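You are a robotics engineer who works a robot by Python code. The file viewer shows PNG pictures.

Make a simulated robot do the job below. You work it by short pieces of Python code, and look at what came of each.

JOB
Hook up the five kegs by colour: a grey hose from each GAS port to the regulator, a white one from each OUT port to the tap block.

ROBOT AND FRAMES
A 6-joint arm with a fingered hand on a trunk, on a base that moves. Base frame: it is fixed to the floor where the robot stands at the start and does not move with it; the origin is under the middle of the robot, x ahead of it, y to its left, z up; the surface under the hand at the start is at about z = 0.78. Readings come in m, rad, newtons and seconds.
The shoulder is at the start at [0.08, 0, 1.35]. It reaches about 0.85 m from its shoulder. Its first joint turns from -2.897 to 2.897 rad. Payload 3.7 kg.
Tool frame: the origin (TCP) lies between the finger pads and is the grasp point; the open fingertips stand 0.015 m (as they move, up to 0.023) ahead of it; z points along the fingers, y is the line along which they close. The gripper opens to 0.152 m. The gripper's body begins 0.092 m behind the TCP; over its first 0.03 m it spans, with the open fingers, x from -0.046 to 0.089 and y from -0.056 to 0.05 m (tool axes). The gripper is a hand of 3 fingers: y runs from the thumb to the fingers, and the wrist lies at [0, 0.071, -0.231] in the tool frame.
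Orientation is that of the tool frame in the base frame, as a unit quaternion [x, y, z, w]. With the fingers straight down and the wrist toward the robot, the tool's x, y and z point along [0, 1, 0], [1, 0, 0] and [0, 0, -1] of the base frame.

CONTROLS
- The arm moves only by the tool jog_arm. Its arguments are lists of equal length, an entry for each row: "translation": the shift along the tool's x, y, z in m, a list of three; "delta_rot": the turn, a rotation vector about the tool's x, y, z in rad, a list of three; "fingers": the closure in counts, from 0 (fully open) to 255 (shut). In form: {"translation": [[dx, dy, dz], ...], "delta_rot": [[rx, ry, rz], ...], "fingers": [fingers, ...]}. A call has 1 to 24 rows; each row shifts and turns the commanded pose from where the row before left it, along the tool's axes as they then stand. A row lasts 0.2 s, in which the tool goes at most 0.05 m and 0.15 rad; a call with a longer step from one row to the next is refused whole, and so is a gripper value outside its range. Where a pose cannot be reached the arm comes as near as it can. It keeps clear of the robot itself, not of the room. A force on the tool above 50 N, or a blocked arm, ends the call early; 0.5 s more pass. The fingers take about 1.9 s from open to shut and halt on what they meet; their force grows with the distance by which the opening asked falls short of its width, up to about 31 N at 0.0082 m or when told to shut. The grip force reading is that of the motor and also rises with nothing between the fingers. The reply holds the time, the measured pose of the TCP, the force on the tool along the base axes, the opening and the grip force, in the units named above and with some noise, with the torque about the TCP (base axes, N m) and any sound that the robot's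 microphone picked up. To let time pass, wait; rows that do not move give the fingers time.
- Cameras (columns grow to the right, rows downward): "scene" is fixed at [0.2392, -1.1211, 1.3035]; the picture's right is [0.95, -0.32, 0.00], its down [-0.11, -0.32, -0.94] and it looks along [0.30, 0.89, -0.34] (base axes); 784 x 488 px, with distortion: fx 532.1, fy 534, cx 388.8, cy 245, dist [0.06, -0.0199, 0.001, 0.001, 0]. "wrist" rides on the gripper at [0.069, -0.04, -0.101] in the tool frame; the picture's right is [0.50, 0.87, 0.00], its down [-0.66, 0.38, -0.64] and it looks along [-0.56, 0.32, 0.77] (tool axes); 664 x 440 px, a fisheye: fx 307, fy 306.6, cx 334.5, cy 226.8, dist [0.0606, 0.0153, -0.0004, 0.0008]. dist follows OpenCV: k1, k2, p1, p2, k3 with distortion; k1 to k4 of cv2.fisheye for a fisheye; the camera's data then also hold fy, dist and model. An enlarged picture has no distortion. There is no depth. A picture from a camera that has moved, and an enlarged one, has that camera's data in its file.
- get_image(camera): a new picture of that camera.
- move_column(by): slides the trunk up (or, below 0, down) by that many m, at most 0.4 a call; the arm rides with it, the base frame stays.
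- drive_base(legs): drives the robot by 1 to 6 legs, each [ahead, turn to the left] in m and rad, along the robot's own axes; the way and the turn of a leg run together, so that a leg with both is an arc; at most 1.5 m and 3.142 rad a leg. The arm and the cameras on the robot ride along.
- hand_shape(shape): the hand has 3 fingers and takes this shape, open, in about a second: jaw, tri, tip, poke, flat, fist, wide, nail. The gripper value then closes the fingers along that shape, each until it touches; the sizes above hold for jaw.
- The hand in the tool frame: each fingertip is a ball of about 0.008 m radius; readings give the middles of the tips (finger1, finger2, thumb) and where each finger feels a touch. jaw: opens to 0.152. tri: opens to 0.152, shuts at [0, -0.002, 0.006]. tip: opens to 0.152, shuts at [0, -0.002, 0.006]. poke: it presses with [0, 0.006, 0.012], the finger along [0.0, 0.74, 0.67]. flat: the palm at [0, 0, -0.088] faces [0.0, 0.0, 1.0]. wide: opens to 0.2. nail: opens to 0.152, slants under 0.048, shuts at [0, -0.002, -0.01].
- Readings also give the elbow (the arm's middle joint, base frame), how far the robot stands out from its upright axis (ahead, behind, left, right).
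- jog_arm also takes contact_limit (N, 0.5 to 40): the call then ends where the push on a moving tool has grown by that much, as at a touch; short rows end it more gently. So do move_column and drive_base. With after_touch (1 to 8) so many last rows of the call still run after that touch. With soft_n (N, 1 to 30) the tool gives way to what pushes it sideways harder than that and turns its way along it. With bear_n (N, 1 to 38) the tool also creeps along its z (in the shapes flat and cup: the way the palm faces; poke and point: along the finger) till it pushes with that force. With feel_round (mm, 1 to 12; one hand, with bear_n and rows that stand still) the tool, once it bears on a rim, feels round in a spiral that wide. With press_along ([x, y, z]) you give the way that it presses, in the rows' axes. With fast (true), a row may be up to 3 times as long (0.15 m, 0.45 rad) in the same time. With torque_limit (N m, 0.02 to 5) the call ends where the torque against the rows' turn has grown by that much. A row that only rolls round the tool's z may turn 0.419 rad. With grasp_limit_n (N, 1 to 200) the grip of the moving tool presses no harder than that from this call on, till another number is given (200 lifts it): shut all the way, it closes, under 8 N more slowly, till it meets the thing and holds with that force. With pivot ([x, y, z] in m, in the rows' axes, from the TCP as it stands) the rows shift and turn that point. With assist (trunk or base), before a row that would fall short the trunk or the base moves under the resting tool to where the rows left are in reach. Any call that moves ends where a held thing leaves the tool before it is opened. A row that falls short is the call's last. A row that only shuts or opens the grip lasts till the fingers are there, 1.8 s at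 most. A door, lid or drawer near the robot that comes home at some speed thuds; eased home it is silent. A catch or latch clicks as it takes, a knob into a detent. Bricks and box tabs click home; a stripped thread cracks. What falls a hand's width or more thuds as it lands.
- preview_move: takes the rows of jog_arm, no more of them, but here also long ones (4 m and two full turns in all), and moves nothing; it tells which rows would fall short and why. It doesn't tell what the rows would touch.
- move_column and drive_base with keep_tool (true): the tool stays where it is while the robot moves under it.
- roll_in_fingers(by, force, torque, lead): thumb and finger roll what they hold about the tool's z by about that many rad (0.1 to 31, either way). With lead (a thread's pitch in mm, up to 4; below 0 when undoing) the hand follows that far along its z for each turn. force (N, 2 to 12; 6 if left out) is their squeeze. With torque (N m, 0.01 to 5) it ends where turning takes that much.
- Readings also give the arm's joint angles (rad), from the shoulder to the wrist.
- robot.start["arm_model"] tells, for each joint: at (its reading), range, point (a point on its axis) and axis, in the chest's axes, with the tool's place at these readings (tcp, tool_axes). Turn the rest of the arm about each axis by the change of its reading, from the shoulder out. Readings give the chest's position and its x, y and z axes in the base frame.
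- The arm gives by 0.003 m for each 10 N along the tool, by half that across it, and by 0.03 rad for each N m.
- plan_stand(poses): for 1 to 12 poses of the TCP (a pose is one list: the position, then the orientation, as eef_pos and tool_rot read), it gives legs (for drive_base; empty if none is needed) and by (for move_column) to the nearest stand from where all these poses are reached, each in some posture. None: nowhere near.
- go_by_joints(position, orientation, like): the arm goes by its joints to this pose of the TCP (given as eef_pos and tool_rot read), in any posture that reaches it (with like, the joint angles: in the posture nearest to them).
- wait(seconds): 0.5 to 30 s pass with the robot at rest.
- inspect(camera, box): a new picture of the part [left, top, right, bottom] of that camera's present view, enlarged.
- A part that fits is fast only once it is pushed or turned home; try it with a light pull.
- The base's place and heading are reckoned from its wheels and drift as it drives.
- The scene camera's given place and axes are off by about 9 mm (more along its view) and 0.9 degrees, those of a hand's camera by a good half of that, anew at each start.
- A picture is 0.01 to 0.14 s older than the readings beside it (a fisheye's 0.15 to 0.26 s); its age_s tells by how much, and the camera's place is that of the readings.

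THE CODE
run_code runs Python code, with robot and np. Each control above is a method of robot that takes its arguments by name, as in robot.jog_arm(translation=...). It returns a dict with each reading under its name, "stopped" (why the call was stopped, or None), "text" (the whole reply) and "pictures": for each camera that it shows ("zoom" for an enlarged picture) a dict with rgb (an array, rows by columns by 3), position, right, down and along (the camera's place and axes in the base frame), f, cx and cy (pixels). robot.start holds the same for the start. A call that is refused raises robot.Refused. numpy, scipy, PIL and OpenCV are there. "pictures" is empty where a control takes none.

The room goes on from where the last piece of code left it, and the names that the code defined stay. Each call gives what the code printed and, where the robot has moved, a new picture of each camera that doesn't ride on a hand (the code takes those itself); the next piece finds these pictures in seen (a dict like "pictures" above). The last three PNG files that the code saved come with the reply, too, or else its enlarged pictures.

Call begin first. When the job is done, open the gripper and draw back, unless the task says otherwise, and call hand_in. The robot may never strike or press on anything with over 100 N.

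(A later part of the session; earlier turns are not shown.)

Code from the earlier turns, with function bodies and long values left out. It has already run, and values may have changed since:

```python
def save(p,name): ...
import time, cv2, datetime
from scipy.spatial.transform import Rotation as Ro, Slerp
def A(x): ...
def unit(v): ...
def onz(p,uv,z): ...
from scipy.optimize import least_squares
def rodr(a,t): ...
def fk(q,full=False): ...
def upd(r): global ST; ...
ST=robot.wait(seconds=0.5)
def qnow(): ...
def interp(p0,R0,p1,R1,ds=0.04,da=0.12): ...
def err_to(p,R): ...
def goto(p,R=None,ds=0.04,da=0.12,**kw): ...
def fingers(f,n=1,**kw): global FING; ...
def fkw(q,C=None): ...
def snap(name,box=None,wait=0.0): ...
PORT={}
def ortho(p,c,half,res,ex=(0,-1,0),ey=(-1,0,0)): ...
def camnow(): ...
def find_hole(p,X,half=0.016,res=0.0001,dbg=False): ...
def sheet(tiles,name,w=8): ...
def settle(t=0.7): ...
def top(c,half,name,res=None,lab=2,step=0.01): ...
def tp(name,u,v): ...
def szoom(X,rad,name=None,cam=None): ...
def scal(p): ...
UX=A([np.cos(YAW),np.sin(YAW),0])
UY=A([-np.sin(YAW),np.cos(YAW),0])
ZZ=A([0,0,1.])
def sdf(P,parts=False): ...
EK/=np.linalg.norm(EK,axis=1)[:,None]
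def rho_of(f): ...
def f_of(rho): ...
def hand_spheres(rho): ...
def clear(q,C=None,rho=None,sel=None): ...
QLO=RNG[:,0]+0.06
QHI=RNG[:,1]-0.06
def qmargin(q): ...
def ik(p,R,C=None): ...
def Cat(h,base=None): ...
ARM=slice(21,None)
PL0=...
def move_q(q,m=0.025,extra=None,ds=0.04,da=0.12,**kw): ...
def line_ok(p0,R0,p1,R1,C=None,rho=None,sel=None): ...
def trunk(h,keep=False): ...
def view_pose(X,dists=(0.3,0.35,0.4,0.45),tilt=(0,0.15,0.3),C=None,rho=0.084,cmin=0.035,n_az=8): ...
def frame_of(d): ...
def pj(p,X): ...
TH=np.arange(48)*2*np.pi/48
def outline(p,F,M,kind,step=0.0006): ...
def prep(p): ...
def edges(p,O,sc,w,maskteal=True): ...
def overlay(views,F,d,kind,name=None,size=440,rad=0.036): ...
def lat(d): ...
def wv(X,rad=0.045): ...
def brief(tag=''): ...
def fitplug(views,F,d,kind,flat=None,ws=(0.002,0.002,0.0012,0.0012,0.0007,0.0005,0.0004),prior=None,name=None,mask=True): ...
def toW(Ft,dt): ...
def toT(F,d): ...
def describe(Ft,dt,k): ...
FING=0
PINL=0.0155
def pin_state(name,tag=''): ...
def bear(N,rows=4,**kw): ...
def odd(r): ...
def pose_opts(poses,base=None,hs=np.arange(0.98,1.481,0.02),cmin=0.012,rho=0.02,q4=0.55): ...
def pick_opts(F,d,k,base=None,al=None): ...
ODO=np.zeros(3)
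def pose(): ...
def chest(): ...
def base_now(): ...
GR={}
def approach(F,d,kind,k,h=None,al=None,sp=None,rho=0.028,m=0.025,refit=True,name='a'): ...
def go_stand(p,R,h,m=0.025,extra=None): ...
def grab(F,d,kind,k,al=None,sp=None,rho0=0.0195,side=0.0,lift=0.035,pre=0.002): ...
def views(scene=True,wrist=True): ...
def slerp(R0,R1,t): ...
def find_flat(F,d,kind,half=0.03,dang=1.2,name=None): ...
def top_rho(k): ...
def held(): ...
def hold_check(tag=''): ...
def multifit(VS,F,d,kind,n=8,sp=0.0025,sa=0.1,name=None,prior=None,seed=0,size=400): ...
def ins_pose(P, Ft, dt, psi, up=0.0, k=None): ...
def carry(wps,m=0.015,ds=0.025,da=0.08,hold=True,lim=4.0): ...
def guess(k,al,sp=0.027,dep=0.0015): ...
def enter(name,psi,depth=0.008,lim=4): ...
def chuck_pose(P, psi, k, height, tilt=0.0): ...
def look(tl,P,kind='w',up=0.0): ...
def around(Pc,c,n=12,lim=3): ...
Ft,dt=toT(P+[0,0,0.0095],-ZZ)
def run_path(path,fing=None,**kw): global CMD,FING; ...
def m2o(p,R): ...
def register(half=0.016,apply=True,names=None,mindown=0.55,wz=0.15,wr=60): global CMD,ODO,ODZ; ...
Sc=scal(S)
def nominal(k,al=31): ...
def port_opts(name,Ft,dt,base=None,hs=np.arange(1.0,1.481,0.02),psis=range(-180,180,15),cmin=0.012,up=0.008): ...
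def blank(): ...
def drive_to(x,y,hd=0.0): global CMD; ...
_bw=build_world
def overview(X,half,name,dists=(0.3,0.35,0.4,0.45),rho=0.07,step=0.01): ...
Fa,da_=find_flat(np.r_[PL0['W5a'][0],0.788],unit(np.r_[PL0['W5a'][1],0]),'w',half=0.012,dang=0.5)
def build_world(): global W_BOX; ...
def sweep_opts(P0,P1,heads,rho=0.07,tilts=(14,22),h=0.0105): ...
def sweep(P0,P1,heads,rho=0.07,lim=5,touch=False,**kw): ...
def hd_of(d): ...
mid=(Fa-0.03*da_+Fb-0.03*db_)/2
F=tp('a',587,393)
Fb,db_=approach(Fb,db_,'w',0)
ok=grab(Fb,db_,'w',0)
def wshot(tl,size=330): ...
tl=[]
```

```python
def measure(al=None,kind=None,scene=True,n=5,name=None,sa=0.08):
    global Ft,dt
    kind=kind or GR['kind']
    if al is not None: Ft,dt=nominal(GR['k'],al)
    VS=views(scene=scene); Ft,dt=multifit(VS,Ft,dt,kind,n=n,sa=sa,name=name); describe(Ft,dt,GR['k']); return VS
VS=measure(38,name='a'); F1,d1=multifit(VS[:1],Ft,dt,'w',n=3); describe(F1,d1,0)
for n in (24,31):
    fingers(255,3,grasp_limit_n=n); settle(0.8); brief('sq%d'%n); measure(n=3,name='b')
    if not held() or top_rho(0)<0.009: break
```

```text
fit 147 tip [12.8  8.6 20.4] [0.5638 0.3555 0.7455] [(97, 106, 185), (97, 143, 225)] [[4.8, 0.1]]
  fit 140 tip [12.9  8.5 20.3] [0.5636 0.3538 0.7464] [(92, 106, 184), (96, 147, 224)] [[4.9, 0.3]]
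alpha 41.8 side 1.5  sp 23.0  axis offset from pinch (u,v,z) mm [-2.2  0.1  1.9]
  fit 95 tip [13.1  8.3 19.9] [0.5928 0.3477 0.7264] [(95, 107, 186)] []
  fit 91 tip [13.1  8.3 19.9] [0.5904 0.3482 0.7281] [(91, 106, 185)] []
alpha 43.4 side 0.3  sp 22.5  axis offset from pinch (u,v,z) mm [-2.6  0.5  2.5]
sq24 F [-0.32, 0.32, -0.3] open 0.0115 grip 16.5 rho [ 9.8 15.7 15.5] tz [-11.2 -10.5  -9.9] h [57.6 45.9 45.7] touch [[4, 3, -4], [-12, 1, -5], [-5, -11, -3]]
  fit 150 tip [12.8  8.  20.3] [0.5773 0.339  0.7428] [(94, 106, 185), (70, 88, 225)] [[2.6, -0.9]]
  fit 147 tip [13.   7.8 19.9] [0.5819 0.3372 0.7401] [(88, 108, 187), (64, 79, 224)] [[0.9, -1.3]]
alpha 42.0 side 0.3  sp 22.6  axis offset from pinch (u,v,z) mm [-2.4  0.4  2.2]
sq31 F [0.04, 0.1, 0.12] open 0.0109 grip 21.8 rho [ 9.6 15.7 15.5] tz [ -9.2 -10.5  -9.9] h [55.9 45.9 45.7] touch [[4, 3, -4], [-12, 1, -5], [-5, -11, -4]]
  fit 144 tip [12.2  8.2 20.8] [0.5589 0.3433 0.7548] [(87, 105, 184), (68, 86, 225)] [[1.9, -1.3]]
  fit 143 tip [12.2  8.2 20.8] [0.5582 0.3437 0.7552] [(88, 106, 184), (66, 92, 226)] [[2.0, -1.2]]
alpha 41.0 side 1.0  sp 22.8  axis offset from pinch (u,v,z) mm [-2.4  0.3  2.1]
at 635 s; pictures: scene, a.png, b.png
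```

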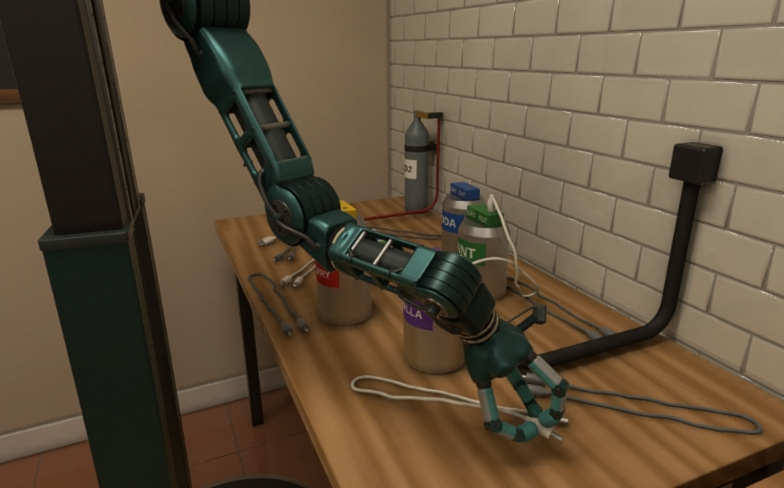

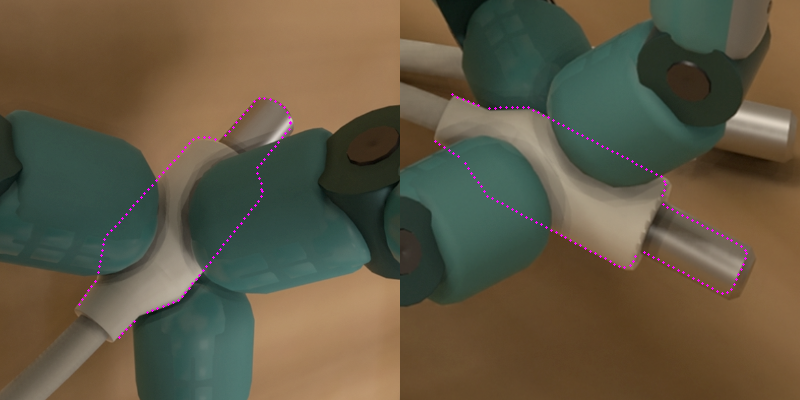

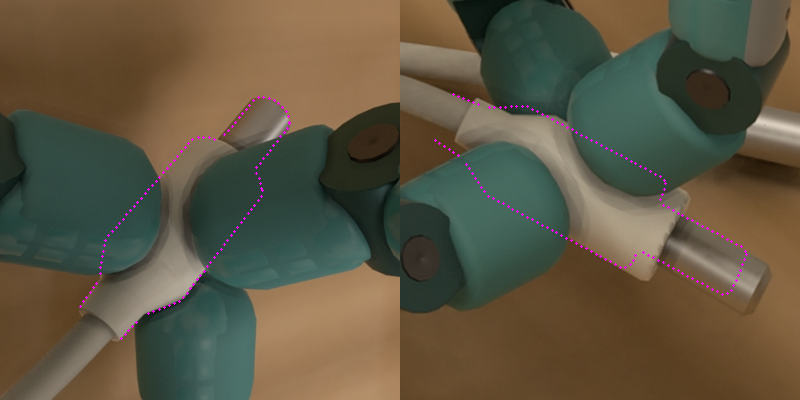

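```python
def why(name,Ft,dt,psis,base=None,up=0.008):
    for ps in psis:
        g=ins_pose(PORT[name],Ft,dt,np.radians(ps),up); H=hand_spheres(0.016); D=sdf(g[0]+H[:,:3]@g[1].T,True)-H[:,3:]
        i,j=np.unravel_index(D[21:].argmin(),D[21:].shape); o=pose_opts([g],base,cmin=0.0,rho=0.016)
        print(ps,'fingers %.3f hand %.3f (sphere %d obst %d)'%(D[:21].min(),D[21:].min(),i+21,j),max(o) if o else None)
print(port_opts('tap_red',Ft,dt,psis=range(-180,180,10),cmin=0.006)); why('tap_red',Ft,dt,range(90,231,10)); blank()
```

```text
[(0.107, -60, 1.34, 0.07, 0.006, -0.004)]
90 fingers -0.004 hand 0.018 (sphere 22 obst 13) None
100 fingers -0.004 hand 0.028 (sphere 22 obst 13) None
110 fingers -0.004 hand 0.017 (sphere 25 obst 11) None
120 fingers -0.004 hand 0.006 (sphere 25 obst 11) (0.083, 1.44, 0.05, 0.006)
130 fingers -0.004 hand 0.004 (sphere 25 obst 11) (0.18, 1.44, 0.16, 0.004)
140 fingers -0.004 hand 0.011 (sphere 25 obst 11) None
150 fingers -0.002 hand 0.024 (sphere 27 obst 11) None
160 fingers 0.001 hand 0.008 (sphere 28 obst 16) None
170 fingers 0.002 hand -0.002 (sphere 28 obst 16) None
180 fingers -0.001 hand -0.010 (sphere 28 obst 5) None
190 fingers -0.001 hand -0.015 (sphere 25 obst 15) None
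200 fingers 0.001 hand -0.028 (sphere 25 obst 15) None
210 fingers 0.001 hand -0.029 (sphere 25 obst 15) None
220 fingers -0.001 hand -0.019 (sphere 25 obst 15) None
230 fingers -0.004 hand -0.012 (sphere 28 obst 9) None
at 635 s; pictures: a.png
```

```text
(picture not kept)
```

```python
def chuck_opts(name,k,psis,tilts=(0,8,14),base=None,hs=np.arange(1.0,1.481,0.02),height=0.03,cf=0.002):
    out=[]
    for ps in psis:
        for tl_ in tilts:
            c=chuck_pose(PORT[name],np.radians(ps),k,height,tl_); H=hand_spheres(0.02); dd=sdf(c[0]-[0,0,0.008]+H[:,:3]@c[1].T)-H[:,3]
            if dd[:21].min()<cf or dd[21:].min()<0.01: continue
            o=pose_opts([(c[0]+[0,0,0.05],c[1]),c,(c[0]-[0,0,0.018],c[1])],base,hs,0.008,0.02,q4=0.6)
            if o: b=max(o); out.append((round(b[0]-0.01*tl_,2),ps,tl_,b[1],b[2],b[3],round(float(dd[:21].min()),3)))
    return out
for o in port_opts('out_purple',Ft,dt,psis=range(-180,180,15)): print(o)
print(); 
for o in chuck_opts('out_purple',0,range(-180,180,30),(0,)): print(o)
print()
for o in chuck_opts('tap_purple',0,range(-180,180,15),(0,)): print(o)
blank()
```

```text
(0.547, -180, 1.48, 0.25, 0.073, 0.006)
(0.423, -150, 1.48, 0.12, 0.07, 0.003)
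(0.585, -135, 1.48, 0.29, 0.07, 0.001)
(0.6, -120, 1.48, 0.37, 0.07, 0.004)
(0.489, -105, 1.48, 0.19, 0.072, 0.006)
(0.6, 135, 1.48, 0.42, 0.058, 0.0)
(0.6, 150, 1.48, 0.33, 0.067, 0.003)
(0.583, 165, 1.48, 0.28, 0.072, 0.005)

(0.58, -180, 0, 1.48, 0.28, 0.081, 0.013)
(0.6, -120, 0, 1.48, 0.32, 0.081, 0.013)
(0.4, -90, 0, 1.48, 0.1, 0.081, 0.013)
(0.42, 150, 0, 1.48, 0.12, 0.081, 0.013)

(0.51, -180, 0, 1.48, 0.49, 0.035, 0.014)
(0.53, -165, 0, 1.48, 0.57, 0.038, 0.014)
(0.48, -150, 0, 1.48, 0.6, 0.031, 0.014)
(0.43, -135, 0, 1.48, 0.28, 0.026, 0.011)
(0.38, 150, 0, 1.48, 0.23, 0.024, 0.007)
(0.47, 165, 0, 1.48, 0.37, 0.029, 0.014)
at 635 s; pictures: a.png
```

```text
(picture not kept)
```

```python
print(qnow())
for ps in (135,150,165,180,195,210,225,240):
    g=ins_pose(PORT['out_purple'],Ft,dt,np.radians(ps),0.01); c=chuck_pose(PORT['out_purple'],np.radians(ps),0,0.033,0); t=chuck_pose(PORT['tap_purple'],np.radians(ps),0,0.033,0)
    print(ps,*[None if q is None else np.round(q[2:],2) for q in (ik(*x,Cat(1.47)) for x in (g,c,t))])
blank()
```

```text
[ 1.002  0.478  1.051  0.635 -1.396  0.634]
135 [ 1.95 -1.17 -1.46 -1.18] [ 1.83 -0.73 -1.86 -1.94] [ 0.91 -0.61 -1.7  -1.05]
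150 [ 2.04 -1.05 -1.09 -1.35] [ 1.89 -0.65 -1.72 -2.15] [ 1.03 -0.67 -1.59 -1.27]
165 [ 2.09 -0.7  -0.69 -1.75] [ 1.95 -0.54 -1.59 -2.37] [ 1.14 -0.7  -1.46 -1.49]
180 [ 2.07  0.15 -0.53 -2.66] [ 2.   -0.38 -1.48 -2.61] [ 1.23 -0.69 -1.31 -1.72]
195 [ 2.01  0.78 -0.77  2.95] [ 2.03 -0.19 -1.41 -2.88] [ 1.31 -0.64 -1.15 -1.97]
210 [ 1.89  1.01 -1.06  2.68] [ 2.03  0.02 -1.38  3.12] [ 1.37 -0.52 -1.   -2.26]
225 [ 1.74  1.13 -1.32  2.53] [ 2.02  0.23 -1.42  2.83] [ 1.41 -0.33 -0.88 -2.61]
240 [ 1.56  1.19 -1.53  2.39] [ 1.99  0.41 -1.5   2.57] [ 1.43 -0.08 -0.82 -3.02]
at 635 s; pictures: a.png
```

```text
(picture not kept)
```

```python
def tcp_trace(path,C=None,n=6):
    return A([fkw(a+(b-a)*t,C)[0] for a,b in zip(path[:-1],path[1:]) for t in np.linspace(0,1,n)])
def carry_line(goal,vias=(),n_per=0.03,m=0.02,lim=4.0,hold=True,dry=False,da=0.1):
    # TCP follows the polyline; wrist joints blend from here to the goal's
    p0,R0=pose(); q0=qnow(); q1=ik(*goal); assert q1 is not None and qmargin(q1)>-0.02,('goal',q1)
    P=A([p0]+[A(v) for v in vias]+[goal[0]]); L=np.r_[0,np.cumsum(np.linalg.norm(np.diff(P,axis=0),axis=1))]
    rho=max(0.016,rho_of(FING)); best=None
    for (ta,tb) in ((0,1),(0.15,0.85),(0,0.6),(0.3,1),(0.4,0.8),(0,0.35)):
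        N=int(max(L[-1]/n_per,np.abs(q1-q0).max()/da/(tb-ta),2)); path=[]; q=q0.copy(); ok=True; cm=9; mm=9
        for t in np.linspace(0,1,N+1)[1:]:
            pos=A([np.interp(t*L[-1],L,P[:,i]) for i in range(3)]); s=np.clip((t-ta)/(tb-ta),0,1); q[3:]=q0[3:]+(q1[3:]-q0[3:])*s
            cp,cR=chest(); pl=cR.T@(pos-cp)
            for it in range(12):
                pp,RR,ps,ax=fk(q,True); e=pl-pp
                if np.linalg.norm(e)<2e-4: break
                J=np.cross(ax[:3],pp-ps[:3]).T; dq=J.T@np.linalg.solve(J@J.T+1e-5*np.eye(3),e); q[:3]+=dq*min(1,0.2/np.abs(dq).max())
            if np.linalg.norm(e)>0.002: ok=False; break
            cm=min(cm,clear(q,None,rho)); mm=min(mm,qmargin(q)); path.append(fkw(q))
        if ok and mm>-0.02 and np.abs(q-q1).max()<0.1 and (best is None or min(cm,0.05)>best[0]+0.003): best=(min(cm,0.05),mm,path,(ta,tb))
    assert best is not None,'no blend'
    need=min(m,clear(q0,None,rho)-0.003,clear(q1,None,rho)-0.003); print('carry: clearance %.3f margin %.2f'%best[:2],best[3],len(best[2]))
    if dry: return best
    assert best[0]>need,'too tight'
    path=best[2][:-1]+[goal]; fine=[]; cur=pose()
    for w in path: fine+=interp(*cur,*w,0.045,0.13); cur=w
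    r=run_path(fine,**({} if lim is None else dict(contact_limit=lim))); assert not r['stopped'],r['stopped']
    if hold: hold_check()
    if np.abs(qnow()-q1).max()>0.12: print('q mismatch',qnow(),q1)
fingers(255,2,grasp_limit_n=20)
p,R=pose(); carry([(p+[-0.03,0.03,0.12],R)],lim=None); trunk(1.47,keep=True)
PSI=np.radians(160); g=ins_pose(PORT['out_purple'],Ft,dt,PSI)
carry_line((g[0]+[0,0,0.05],g[1]),[(0.57,-0.55,1.03),(0.56,-0.46,1.06)]); brief()
measure(n=3,name='a'); register(half=0.01,mindown=0.45); save(camnow(),'b.png')
```

```text
carry: clearance 0.041 margin 0.27 (0.3, 1) 34
 F [-0.2, 0.5, 0.3] open 0.0077 grip 14.3 rho [ 1.  16.  13.9] tz [-18.8  -8.6  -9. ] h [268.8 265.2 265.5] touch [[-6, -4, -13], [-13, 2, -3], [-5, -9, -3]]
  fit 85 tip [14.9  8.5 14.1] [0.6558 0.4096 0.6342] [(35, 47, 193), (50, 80, 181)] [[0.3, 0.2]]
  fit 59 tip [11.2  8.8 24.8] [0.5341 0.3634 0.7633] [(33, 45, 180), (29, 41, 180)] [[0.6, -0.9]]
alpha 50.6 side 1.5  sp 17.8  axis offset from pinch (u,v,z) mm [-1.4 -2.   1.8]
register 1 ['out_purple'] shift mm [4.1 1.  0. ] rot 0.0 resid max 0.0
at 655 s; pictures: scene, a.png, b.png
```

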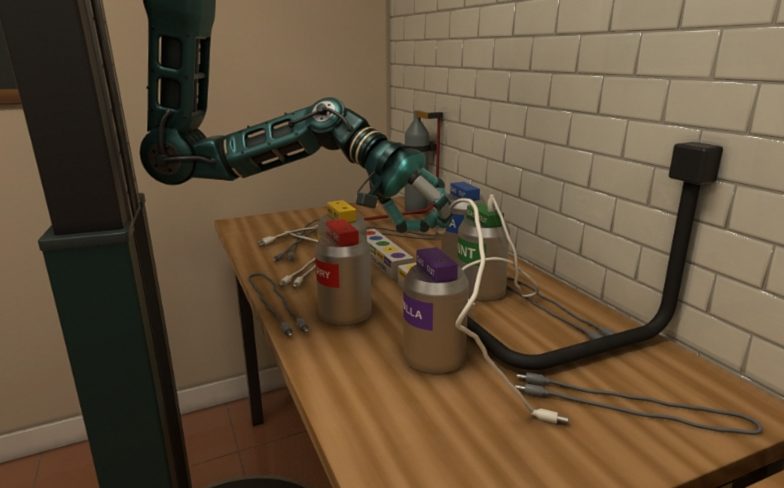

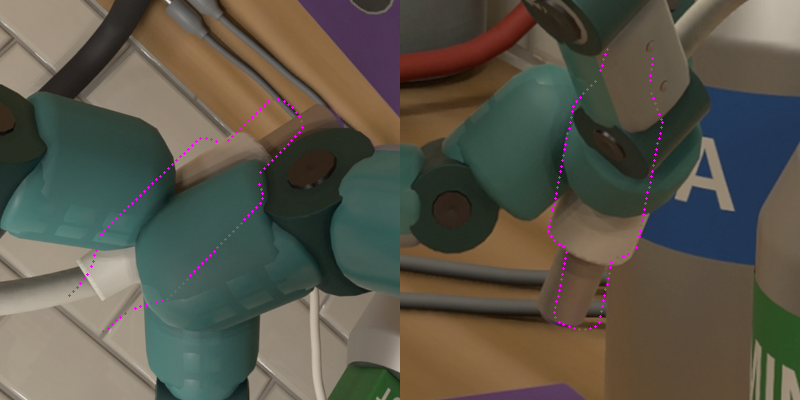

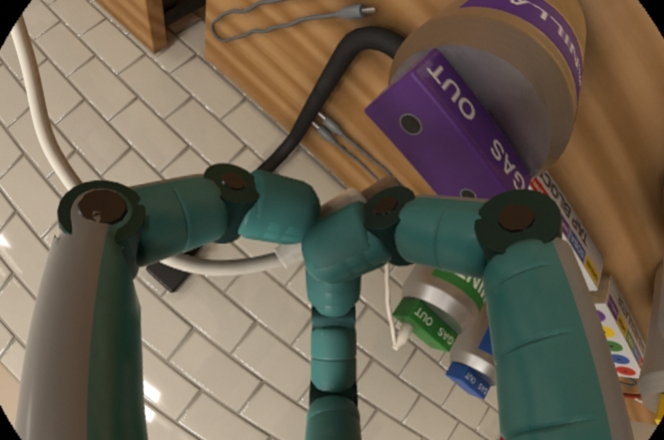

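```python
fingers(255,2,grasp_limit_n=9); settle(0.5); brief()
ODO=ODO-A([0.0041,0.001,0])*0.6; CMD=None
Ft,dt=guess(0,56,0.025,-0.001); VS=views(); Ft,dt=multifit(VS,Ft,dt,'w',n=10,sa=0.1,name='a'); describe(Ft,dt,0)
```

```text
F [-0.06, 0.14, -0.03] open 0.0081 grip 7.0 rho [ 1.7 15.8 13.9] tz [-17.9  -7.8  -9. ] h [266.7 265.1 265.9] touch [[-6, -3, -10], [-12, 2, -2], [-4, -9, -4]]
  fit 107 tip [18.3 10.7 14.6] [0.7497 0.421  0.5106] [(41, 55, 194), (74, 92, 187)] [[1.2, -1.7]]
  fit 107 tip [17.5 11.6 15.4] [0.6935 0.4998 0.5189] [(40, 55, 193), (74, 95, 180)] [[0.6, -1.8]]
alpha 59.3 side -0.6  sp 20.8  axis offset from pinch (u,v,z) mm [-2.7 -0.3  4.5]
at 657 s; pictures: scene, a.png
```

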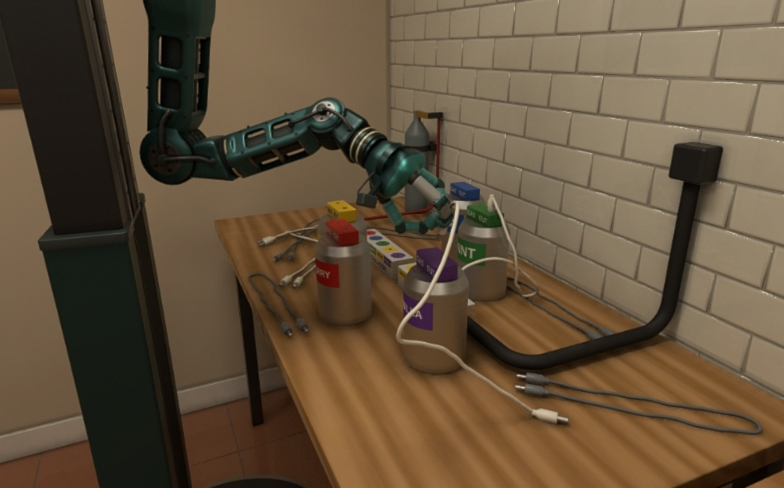

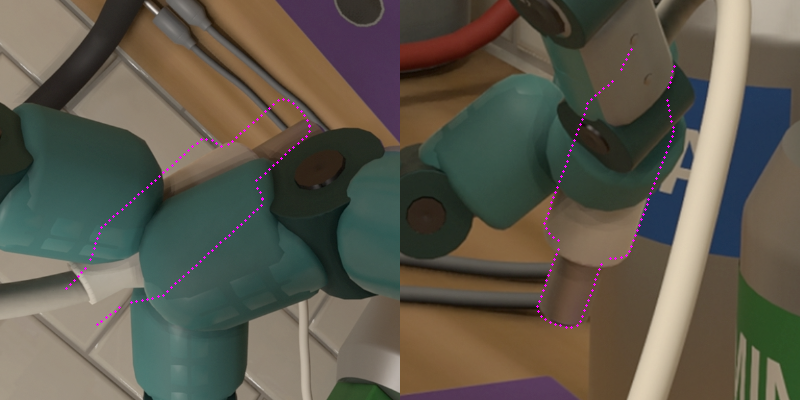

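```python
def anchor(v,name,half=0.012):
    X=PORT[name]; h=find_hole(v,X,half=half+0.004,res=0.0001)
    if h is None or abs(h[1]-(0.0044 if name[:3] in('gas','reg') else 0.0057))>0.0009 or np.linalg.norm(h[0]-X)>half: return None
    q=dict(v); dl=pj(v,h[0][None])[0]-pj(v,X[None])[0]; q['cx']+=dl[0]; q['cy']+=dl[1]; q['_anch']=np.round(dl/v['f']*np.linalg.norm(X-v['position'])*1000,1); return q
def fit2(views,F,d,kind,ws=(0.003,0.002,0.0015,0.001,0.0007,0.0005),prior=None,sig=0.0015):
    F=A(F).copy(); M=frame_of(d); vs=[dict(prep(v)) for v in views]; free=[i for i,v in enumerate(vs) if np.linalg.norm(v['position']-F)>0.5 and '_anch' not in v]; sh=np.zeros((len(vs),2))
    for w in ws:
        data=[]
        for p in vs:
            O,sc=outline(p,F,M,kind); t,ok=edges(p,O,sc,w); data.append((p,O[ok],t[ok],sc))
        def ap(x):
            Mn=M@Ro.from_rotvec([x[3],x[4],0]).as_matrix(); return F+x[:3]-M[:,2]*0.01+Mn[:,2]*0.01,Mn
        fs=max(0.12,w*250)
        def res(x):
            Fn,Mn=ap(x); r=[]; e=[x[:3]*100,x[3:5]*1.5]
            for i,(p,O,t,sc) in enumerate(data):
                s2=x[5+2*free.index(i):7+2*free.index(i)] if i in free else np.zeros(2)
                if i in free: e.append((sh[i]+s2)/sig*0.45)
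                if len(O): r.append((((pj(p,Fn+O[:,:3]@Mn.T)+s2*sc-O[:,3:5])*O[:,5:7]).sum(1)-t)/sc*1000)
            r=[np.sign(a)*fs*np.sqrt(np.log1p((a/fs)**2)) for a in r]
            if prior is not None: e.append(prior(Fn,Mn[:,2]))
            return np.concatenate(r+e)
        s=least_squares(res,np.zeros(5+2*len(free)),x_scale=[.001,.001,.001,.05,.05]+[.001]*2*len(free),max_nfev=20); F,M=ap(s.x)
        for j,i in enumerate(free):
            s2=s.x[5+2*j:7+2*j]; sh[i]+=s2; vs[i]['cx']+=s2[0]*data[i][3]; vs[i]['cy']+=s2[1]*data[i][3]
    info=[]
    for p in vs:
        O,sc=outline(p,F,M,kind); t,ok=edges(p,O,sc,0.0005); info.append((int((ok&(np.abs(t)/sc<0.00025)).sum()),int(ok.sum()),len(O)))
    return F,M[:,2],info,vs,sh[free]
def aim(name,scene=True,n=5,sa=0.05,sp=0.002,out='a'):
    global Ft,dt
    settle(0.6); F,d=toW(Ft,dt); P=PORT[name]; mid=(F+P)/2+[0,0,0.008]; rad=0.035+0.5*np.linalg.norm(F-P); vs=[wv(mid,rad)]+([scal(szoom(mid,rad))] if scene else [])
    an=[anchor(v,name) for v in vs]; print('  anchors',[None if a is None else a['_anch'].tolist() for a in an]); vs=[v if a is None else a for v,a in zip(vs,an)]
    F,d=multifit(vs,F,d,GR['kind'],n=n,sa=sa,sp=sp); Ft,dt=toT(F,d); describe(Ft,dt,GR['k']); pin_state(name,'aim')
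    tl=[]
    for v in vs:
        t=overlay([v],F,d,GR['kind'],size=420,rad=0.042)[0]; sc=v['f']/np.linalg.norm(F-v['position']); c=pj(v,(F-0.008*d)[None])[0]; k=420/(2*0.042*sc)
        for u in (pj(v,P+0.005*np.c_[np.cos(TH[::3]),np.sin(TH[::3]),0*TH[::3]])-c)*k+210: cv2.circle(t,(int(round(u[0])),int(round(u[1]))),1,(0,255,255),-1)
        tl.append(t)
    sheet(tl,out+'.png',len(tl))
PSI=np.radians(165); g=ins_pose(PORT['out_purple'],Ft,dt,PSI); carry([(g[0]+[0,0,PINL+0.013],g[1])],lim=None,m=0.003); brief(); aim('out_purple',n=8,sa=0.08)
```

```text
REACH ["row 2 (row 2: the arm would meet the robot's body; short by 0.004 m and 0.052 rad)"]
goto err [-0.0011  0.0001 -0.0156] [-0.053  -0.2417  0.0953]
Traceback (most recent call last):
  File "code99", line 42, in <module>
    PSI=np.radians(165); g=ins_pose(PORT['out_purple'],Ft,dt,PSI); carry([(g[0]+[0,0,PINL+0.013],g[1])],lim=None,m=0.003); brief(); aim('out_purple',n=8,sa=0.08)
                                                                   ~~~~~^^^^^^^^^^^^^^^^^^^^^^^^^^^^^^^^^^^^^^^^^^^^^^^^^
  File "code70", line 8, in carry
    if c>min(m,c0-0.004) and c0>-0.005 and mg>-0.02 and jump<0.6: r=goto(*w,ds=ds,da=da,**kw); assert not r['stopped'],r['stopped']
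                                                                                                      ^^^^^^^^^^^^^^^^
AssertionError: reach
at 658 s; pictures: scene
```

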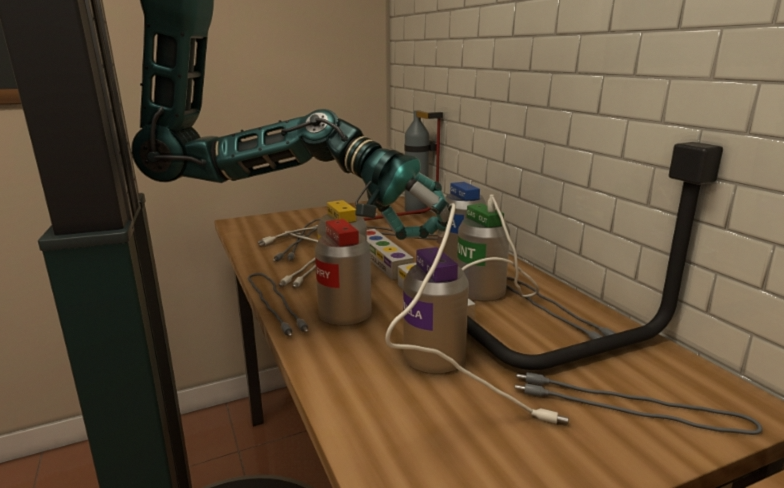

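```python
print(qnow(),fk(qnow(),True)[2][2],ST['elbow'],ST['chest position'])
def qmargin(q):
    m=np.minimum(q-QLO,QHI-q).min(); ex=0.08+np.cos(q[0])*(0.3413*np.sin(q[1])+0.035*np.cos(q[1]))
    return min(m,(ex-0.075)*4+0.03)
print(qmargin(qnow()))
for ps in range(120,251,15):
    g=ins_pose(PORT['out_purple'],Ft,dt,np.radians(ps),0.008); q=ik(*g); H=hand_spheres(0.016); dd=sdf(g[0]+H[:,:3]@g[1].T)-H[:,3]
    print(ps,None if q is None else (np.round(q,2),round(qmargin(q),2),round(clear(q,None,0.016,ARM),3)),round(dd[:21].min(),3))
blank()
```

```text
[ 0.403 -0.379  2.187 -0.787 -0.768 -1.637] [-0.0064  0.0366 -0.33  ] [0.1815, -0.1611, 1.1404] [0.1871, -0.1993, 1.4697]
-0.29500205256202183
120 (array([-0.13, -0.12,  1.65, -1.44, -1.73, -0.66]), np.float64(0.03), np.float64(0.043)) -0.012
135 (array([-0.04, -0.28,  1.79, -1.46, -1.38, -0.68]), np.float64(-0.19), np.float64(0.049)) -0.008
150 (array([ 0.19, -0.4 ,  1.88, -1.49, -0.89, -0.69]), np.float64(-0.35), np.float64(0.061)) -0.005
165 (array([ 0.58, -0.44,  1.9 , -1.53, -0.24, -0.73]), np.float64(-0.33), np.float64(0.074)) -0.003
180 (array([ 0.94, -0.38,  1.86,  1.46, -0.38,  2.49]), np.float64(-0.17), np.float64(0.076)) -0.002
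195 (array([ 1.12, -0.24,  1.76,  1.45, -0.83,  2.47]), np.float64(-0.03), np.float64(0.073)) -0.003
210 (array([ 1.19, -0.08,  1.61,  1.46, -1.15,  2.44]), np.float64(0.06), np.float64(0.071)) -0.006
225 (array([ 1.18,  0.1 ,  1.41,  1.46, -1.4 ,  2.38]), np.float64(0.15), np.float64(0.071)) -0.008
240 (array([ 1.14,  0.29,  1.15,  1.44, -1.61,  2.28]), np.float64(0.27), np.float64(0.072)) -0.004
at 658 s; pictures: a.png
```

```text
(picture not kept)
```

```python
b=base_now(); best=None
for back in (0.08,0.12,0.16):
  for h in (1.47,1.40,1.33):
    C=Cat(h,(b[0]-back,b[1],b[2])); g=ins_pose(PORT['out_purple'],Ft,dt,np.radians(155),0.008); q=ik(*g,C); q0=ik(*pose(),C)
    print(back,h,None if q is None else (np.round(q,2),round(qmargin(q),2),round(clear(q,C,0.016,ARM),3)),None if q0 is None else round(qmargin(q0),2))
blank()
```

```text
0.08 1.47 (array([ 0.2 , -0.2 ,  1.73, -1.45, -0.79, -0.76]), np.float64(-0.09), np.float64(0.069)) -0.0
0.08 1.4 (array([ 0.2 , -0.21,  2.  , -1.21, -0.86, -1.12]), np.float64(-0.1), np.float64(0.069)) 0.07
0.08 1.33 (array([ 0.2 , -0.17,  2.23, -1.02, -0.98, -1.43]), np.float64(-0.04), np.float64(0.069)) 0.12
0.12 1.47 (array([ 0.17, -0.09,  1.62, -1.45, -0.83, -0.77]), np.float64(0.07), np.float64(0.069)) 0.14
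0.12 1.4 (array([ 0.17, -0.1 ,  1.89, -1.22, -0.89, -1.11]), np.float64(0.05), np.float64(0.069)) 0.22
0.12 1.33 (array([ 0.17, -0.05,  2.12, -1.04, -1.01, -1.41]), np.float64(0.12), np.float64(0.069)) 0.25
0.16 1.47 (array([ 0.15,  0.03,  1.49, -1.46, -0.85, -0.75]), np.float64(0.22), np.float64(0.069)) 0.29
0.16 1.4 (array([ 0.15,  0.01,  1.77, -1.24, -0.91, -1.09]), np.float64(0.21), np.float64(0.069)) 0.36
0.16 1.33 (array([ 0.15,  0.06,  1.99, -1.07, -1.02, -1.39]), np.float64(0.27), np.float64(0.069)) 0.39
at 658 s; pictures: a.png
```

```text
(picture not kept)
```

```python
def base_keep(d):
    global CMD
    r=upd(robot.drive_base(legs=[[float(d),0.0]],keep_tool=True)); CMD=None; print('base',r['stopped'],odd(r),base_now())
base_keep(-0.15); settle(1.0); brief()
PSI=np.radians(158); g=ins_pose(PORT['out_purple'],Ft,dt,PSI); carry([(g[0]+[0,0,PINL+0.014],g[1])],lim=None,m=0.003); brief(); aim('out_purple',n=8,sa=0.08,sp=0.003)
```

```text
base None {} [ 0.0435 -0.1967 -0.0256]
 F [-0.1, -0.12, -0.46] open 0.0079 grip 5.6 rho [ 2.2 15.8 13.9] tz [-17.3  -7.8  -9. ] h [260.6 260.9 261.2] touch [[-4, -5, -11], [-12, 2, -2], [-4, -9, -5]]
 F [0.3, 0.4, -0.8] open 0.0075 grip 6.3 rho [ 2.2 15.8 13.9] tz [-17.3  -7.8  -9. ] h [241.9 245.8 245.3] touch [[-5, -3, -11], [-12, 2, -1], [-4, -9, -4]]
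  anchors [[0.8, -0.2], [1.1, -1.0]]
  fit 148 tip [ 584.7 -383.4  987.8] [ 0.1713  0.1922 -0.9663] [(59, 62, 187), (89, 101, 162)] []
  fit 115 tip [ 580.9 -390.   990. ] [ 0.0427 -0.0182 -0.9989] [(37, 45, 195), (78, 92, 182)] []
alpha 53.8 side 13.5  sp 22.8  axis offset from pinch (u,v,z) mm [-1.2 -3.2  2.9]
aim tip xy [3.1 7.3] depth -13.0 tilt 14.9 F [0.02, 0.04, -0.14] grip 6.7 0.0072 []
at 666 s; pictures: scene, a.png
```

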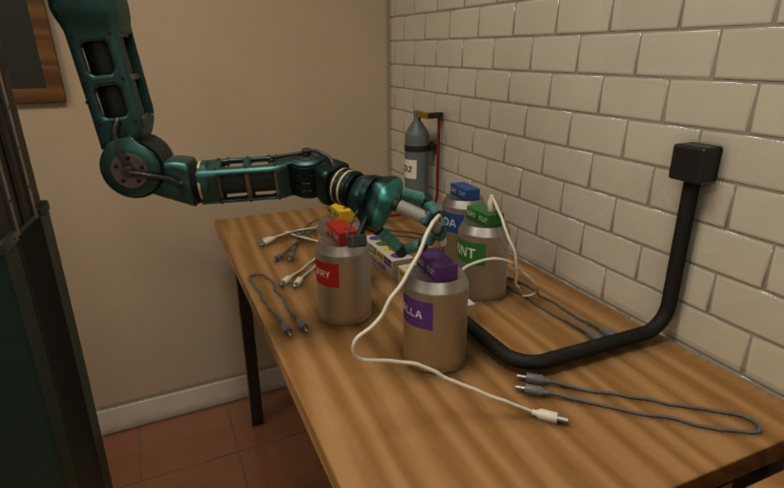

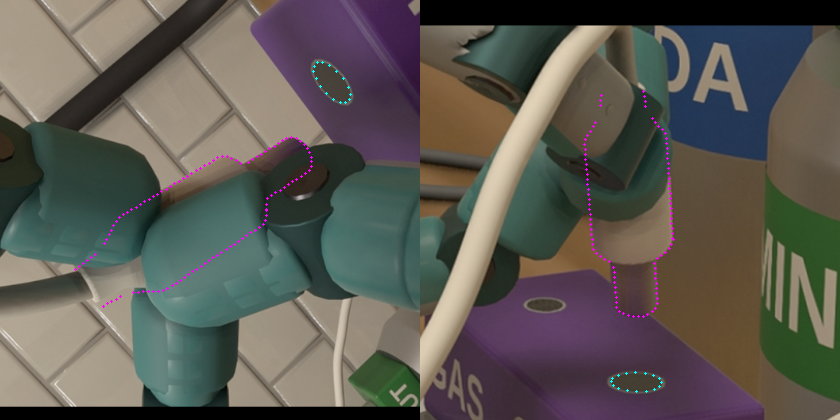

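```python
g=ins_pose(PORT['out_purple'],Ft,dt,PSI); carry([(g[0]+[0,0,PINL+0.006],g[1])],lim=None,m=0.003); aim('out_purple',n=3,sa=0.03,sp=0.001)
F,d=toW(Ft,dt)
if np.degrees(np.arccos(-d[2]))<6:
    dep=enter('out_purple',PSI,0.009,4); F,d=toW(Ft,dt); overlay([wv(F,0.04),scal(szoom(F,0.05))],F,d,'w','b')
```

```text
anchors [None, [1.0, -0.9]]
  fit 163 tip [ 583.5 -389.3  979. ] [ 0.0159 -0.0004 -0.9999] [(48, 60, 186), (115, 144, 180)] []
  fit 156 tip [ 583.6 -389.3  979. ] [ 0.0181 -0.0019 -0.9998] [(47, 58, 185), (109, 148, 180)] []
alpha 53.2 side 13.9  sp 24.0  axis offset from pinch (u,v,z) mm [-1.6 -1.2  2.6]
aim tip xy [1.9 1.4] depth -4.3 tilt 0.9 F [-0.1, 0.04, -0.26] grip 6.5 0.0072 []
above tip xy [0.3 0.2] depth -4.1 tilt 0.3 F [0.25, 0.06, -0.19] grip 5.7 0.0072 []
STOP: stopped in row 8: the force on the tool changed by as much as was asked; the commanded pos
in tip xy [ 1.4 -0. ] depth 0.1 tilt 0.2 F [-0.04, 0.08, 1.48] grip 6.4 0.0059 []
 F [-0.04, 0.08, 1.48] open 0.0059 grip 6.4 rho [ 1.4 15.9 14.4] tz [-16.5  -6.6  -7.3] h [232.7 230.9 236.5] touch [[-6, -4, -10], [-12, 2, 0], [-4, -9, -2]]
at 673 s; pictures: scene, a.png, b.png
```

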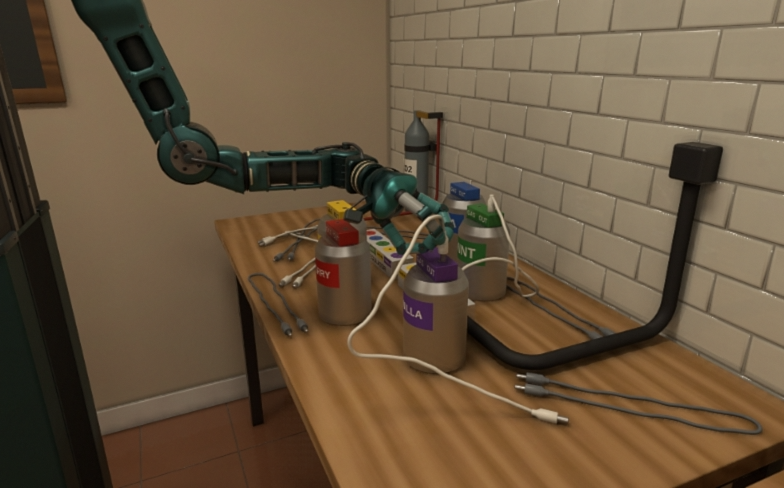

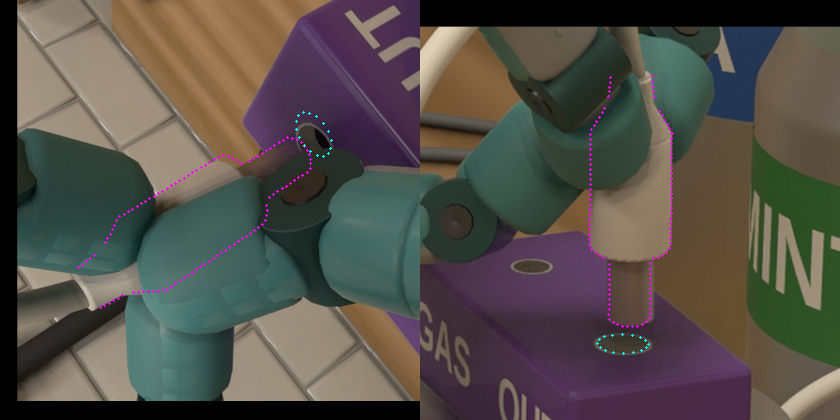

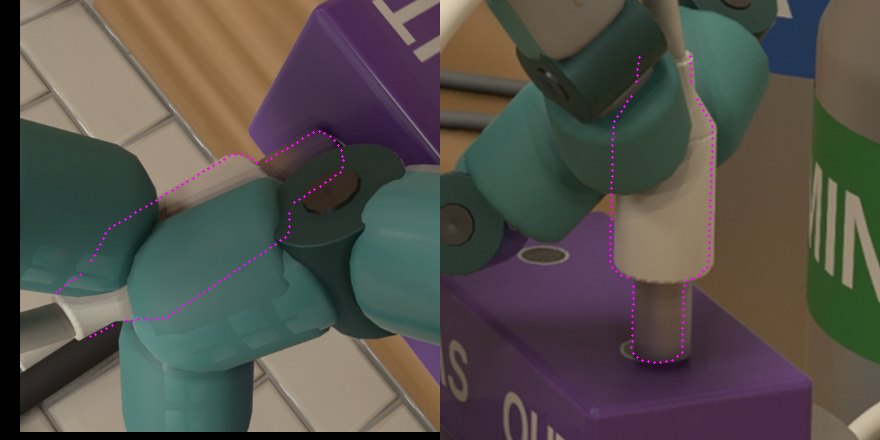

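```python
def anchor(v,name,half=0.006,dbg=False):
    X=PORT[name]; res=0.0001; r0=0.0044 if name[:3] in('gas','reg') else 0.0057
    im,G=ortho(v,X,half+r0+0.003,res); f=cv2.GaussianBlur(im.astype(np.float32),(0,0),1.0)+3; s=f.sum(2); ch=f/s[...,None]
    col=dict(red=(0.72,0.16,0.12),blue=(0.16,0.32,0.52),green=(0.23,0.55,0.22),yellow=(0.55,0.41,0.04),purple=(0.37,0.19,0.44))[name.split('_')[1]]; neu=A([0.37,0.335,0.295])
    ax=A(col)-neu; t=((ch-neu)@ax)/(ax@ax); perp=np.linalg.norm(ch-neu-t[...,None]*ax,axis=2)/np.linalg.norm(ax)
    m=np.clip(t/0.6,0,1).astype(np.float32); bad=(perp>0.45)|(s<22); teal=((f[...,1]-f[...,0])/s>0.07)&((f[...,2]-f[...,0])/s>0.05)&(name.split('_')[1]!='blue')
    m[bad|teal]=0.5
    n=int((r0+0.0012)/res); yy,xx=np.mgrid[-n:n+1,-n:n+1]; rr=np.hypot(xx,yy)*res
    Ko=((rr>r0)&(rr<r0+0.001)).astype(np.float32); Ki=((rr<r0-0.0001)&(rr>r0-0.0011)).astype(np.float32); K=Ko/Ko.sum()-Ki/Ki.sum()
    sc=cv2.matchTemplate(m,K.astype(np.float32),cv2.TM_CCORR); _,mx,_,(u,w)=cv2.minMaxLoc(sc); N=m.shape[0]
    H=X+A([-(w+n-(N-1)/2)*res,-(u+n-(N-1)/2)*res,0])
    if mx<0.36: return None
    q=dict(v); dl=pj(v,H[None])[0]-pj(v,X[None])[0]; q['cx']+=dl[0]; q['cy']+=dl[1]; q['_anch']=np.round(np.r_[dl/v['f']*np.linalg.norm(X-v['position'])*1000,mx],2); return q
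p,R=pose(); run_path(interp(p,R,p+[-0.002,0.001,0.006],R,0.002)); brief(); aim('out_purple',n=3,sa=0.03,sp=0.001)
```

```text
F [-0.1, 0.1, -0.4] open 0.0051 grip 6.7 rho [ 2.8 15.9 12. ] tz [-14.6  -6.6  -8.7] h [234.7 235.2 240.3] touch [[-4, -4, -8], [-12, 2, 0], [-4, -8, -3]]
  anchors [None, [1.03, -0.74, 0.42]]
  fit 180 tip [ 580.  -391.6  979.1] [ 0.0075 -0.013  -0.9999] [(65, 72, 184), (115, 120, 181)] []
  fit 180 tip [ 580.  -391.6  979.1] [ 0.0072 -0.0125 -0.9999] [(66, 74, 184), (114, 119, 181)] []
alpha 52.2 side 13.7  sp 23.2  axis offset from pinch (u,v,z) mm [-1.2 -2.6  2.6]
aim tip xy [-1.5 -0.9] depth -4.3 tilt 0.9 F [-0.2, -0.1, -0.21] grip 6.4 0.0051 []
at 674 s; pictures: scene, a.png
```

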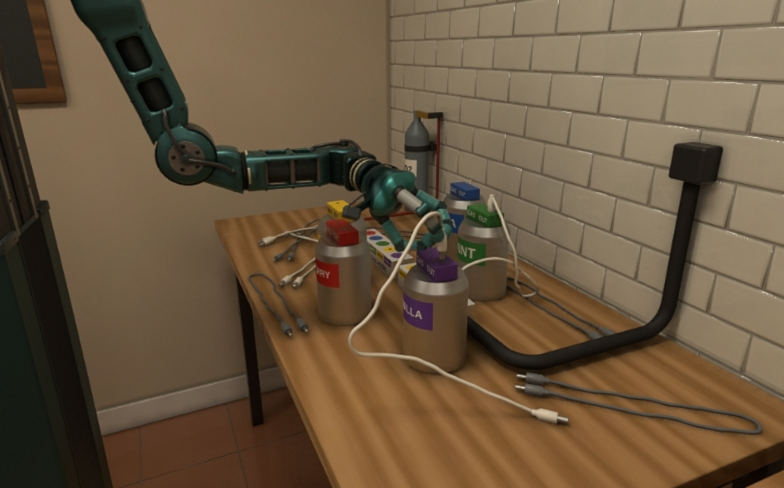

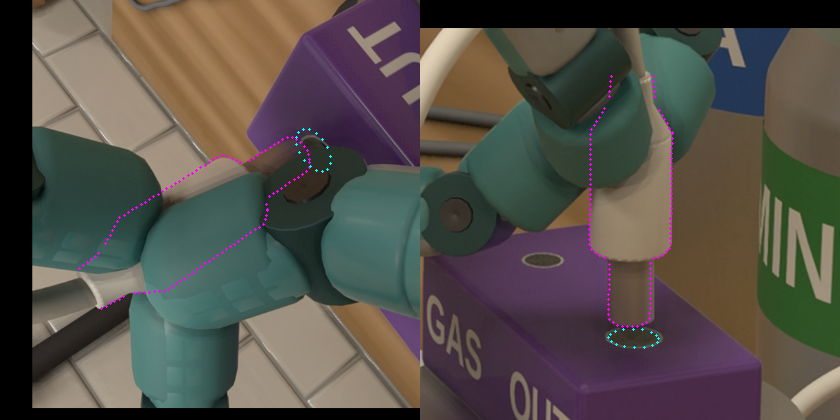

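```python
p,R=pose(); p1=p+[0.0011,0.0018,0]; run_path([(p1,R)]); settle(0.5); pin_state('out_purple','above')
run_path(interp(p1,R,p1-[0,0,0.013],R,0.001),contact_limit=4); pin_state('out_purple','in'); brief()
F,d=toW(Ft,dt); overlay([wv(F,0.04),scal(szoom(F,0.05))],F,d,'w','b')
```

```text
above tip xy [-1.7  0.6] depth -4.1 tilt 1.0 F [-0.17, -0.51, 0.01] grip 6.4 0.0051 []
STOP: stopped in row 14: the force on the tool changed by as much as was asked; the commanded po
in tip xy [-0.9  2. ] depth 4.5 tilt 1.0 F [1.0, -0.5, 0.3] grip 8.5 0.0046 []
 F [1.0, -0.5, 0.3] open 0.0046 grip 8.5 rho [ 1.6 15.9 12. ] tz [-15.3  -6.6  -8.7] h [226.9 226.4 231.5] touch [[-3, -5, -9], [-12, 2, 1], [-4, -9, -3]]
at 679 s; pictures: scene, b.png
```

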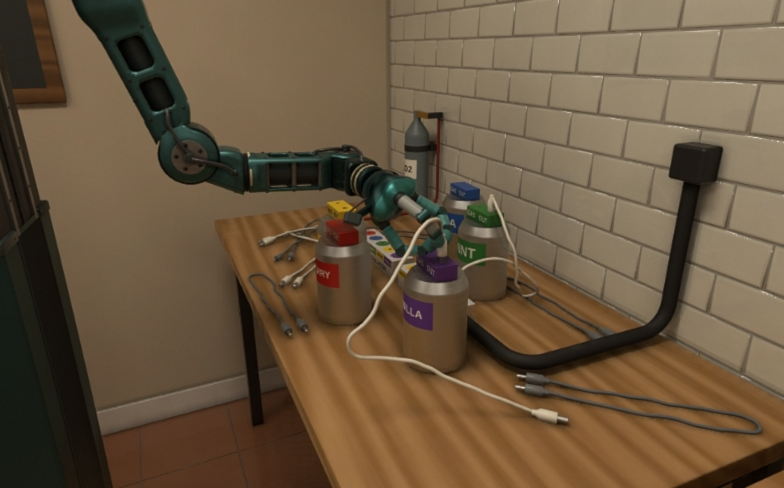

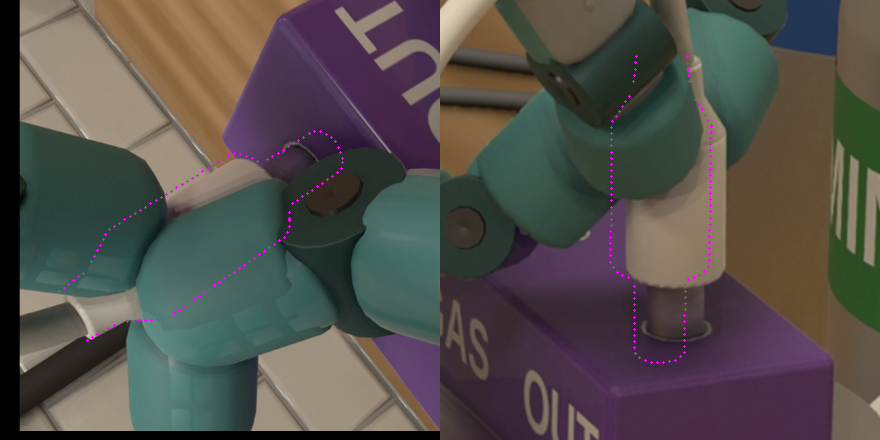

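```python
P=PORT['out_purple']; r=bear(5,5); pin_state('out_purple','5N'); brief(); tl=[]; look(tl,P,up=0.008)
r=bear(1,3); fingers(f_of(0.027),2); settle(1.0); brief('open'); look(tl,P,up=0.008); sheet(tl,'a.png',4)
```

```text
5N tip xy [-0.2  1.2] depth 7.0 tilt 1.0 F [0.38, -0.25, 2.69] grip 8.9 0.0045 []
 F [0.38, -0.25, 2.69] open 0.0045 grip 8.9 rho [ 1.4 15.9 12. ] tz [-15.6  -6.6  -8.7] h [224.8 223.9 229. ] touch [[-5, -4, -9], [-12, 2, 1], [-4, -9, -3]]
open F [-0.31, -0.35, -0.2] open 0.0393 grip 0.1 rho [26.9 27.6 27.8] tz [-10.1  -9.5  -9.4] h [201.3 226.9 238.5] touch []
at 684 s; pictures: scene, a.png
```

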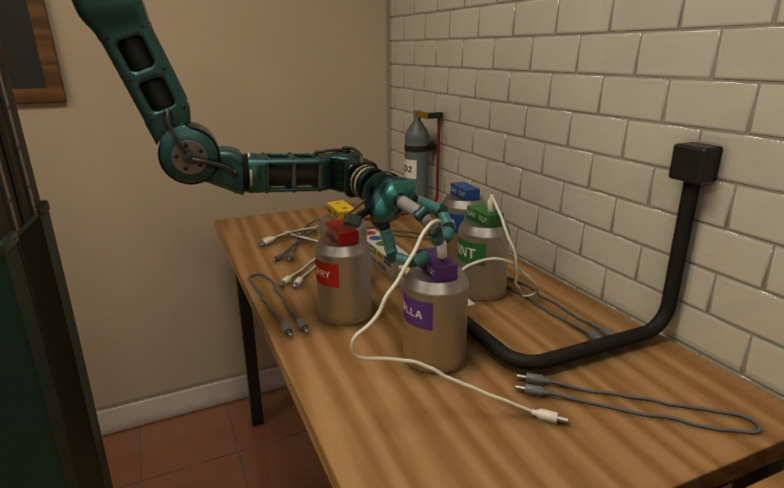

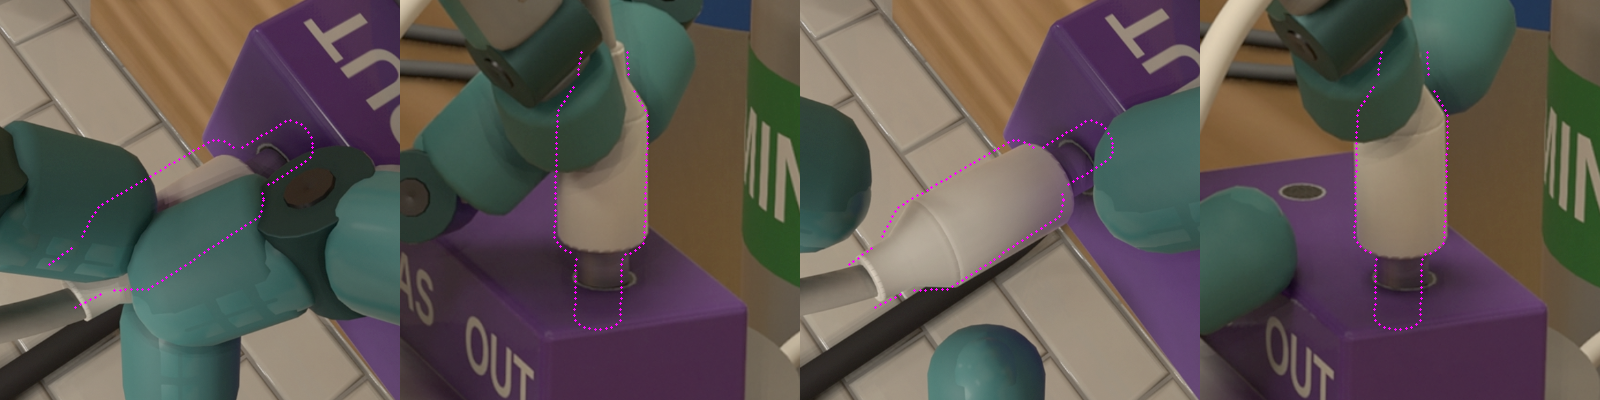

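```python
def plug_in_port(name,kind,up=0.008):
    # fit a plug standing in a port; returns its face centre and direction, and the offset of the port as the wrist camera sees it
    P=PORT[name]; v=wv(P+[0,0,0.018],0.04)
    F,d,info=fitplug([v],P+[0,0,up],-ZZ,kind,prior=lambda F,d:np.r_[(F+(F[2]-P[2]+0.003)*d-P)[:2]*400,(d[:2])*3],ws=(0.003,0.002,0.0015,0.001,0.0007,0.0005))
    print('standing',np.round((F-P)*1000,1),np.round(d,3),info); return F,d,v
c=chuck_pose(P,np.radians(165),0,0.007+0.022,3); print(pose_opts([c],hs=[1.47]))
p,R=pose(); Pc=P+[0,0,0.029]; mid=(Pc+[0,0,0.003]-slerp(R,c[1],0.5)@A([0,0,-0.01]),slerp(R,c[1],0.5)); chk=[line_ok(p,R,*mid,rho=0.027),line_ok(*mid,*c,rho=0.027)]; print(chk); assert min(x[1] for x in chk)>0
around(Pc,c,n=14); settle(0.5); print(err_to(*c)); F,d,v=plug_in_port('out_purple','w',0.007); tl=[]; look(tl,P,up=0.007); tl+=overlay([v],F,d,'w',size=400); sheet(tl,'a.png',3)
```

```text
[(0.6, 1.47, 0.52, 0.098)]
[(np.float64(-0.0015), np.float64(0.434)), (np.float64(0.0112), np.float64(0.523))]
(array([ 0.0008, -0.0006,  0.0007]), array([-0.0006,  0.0037,  0.0024]))
standing [ 2.3 -0.2  7.5] [-0.058  0.071 -0.996] [(97, 114, 143)]
at 688 s; pictures: scene, a.png
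```

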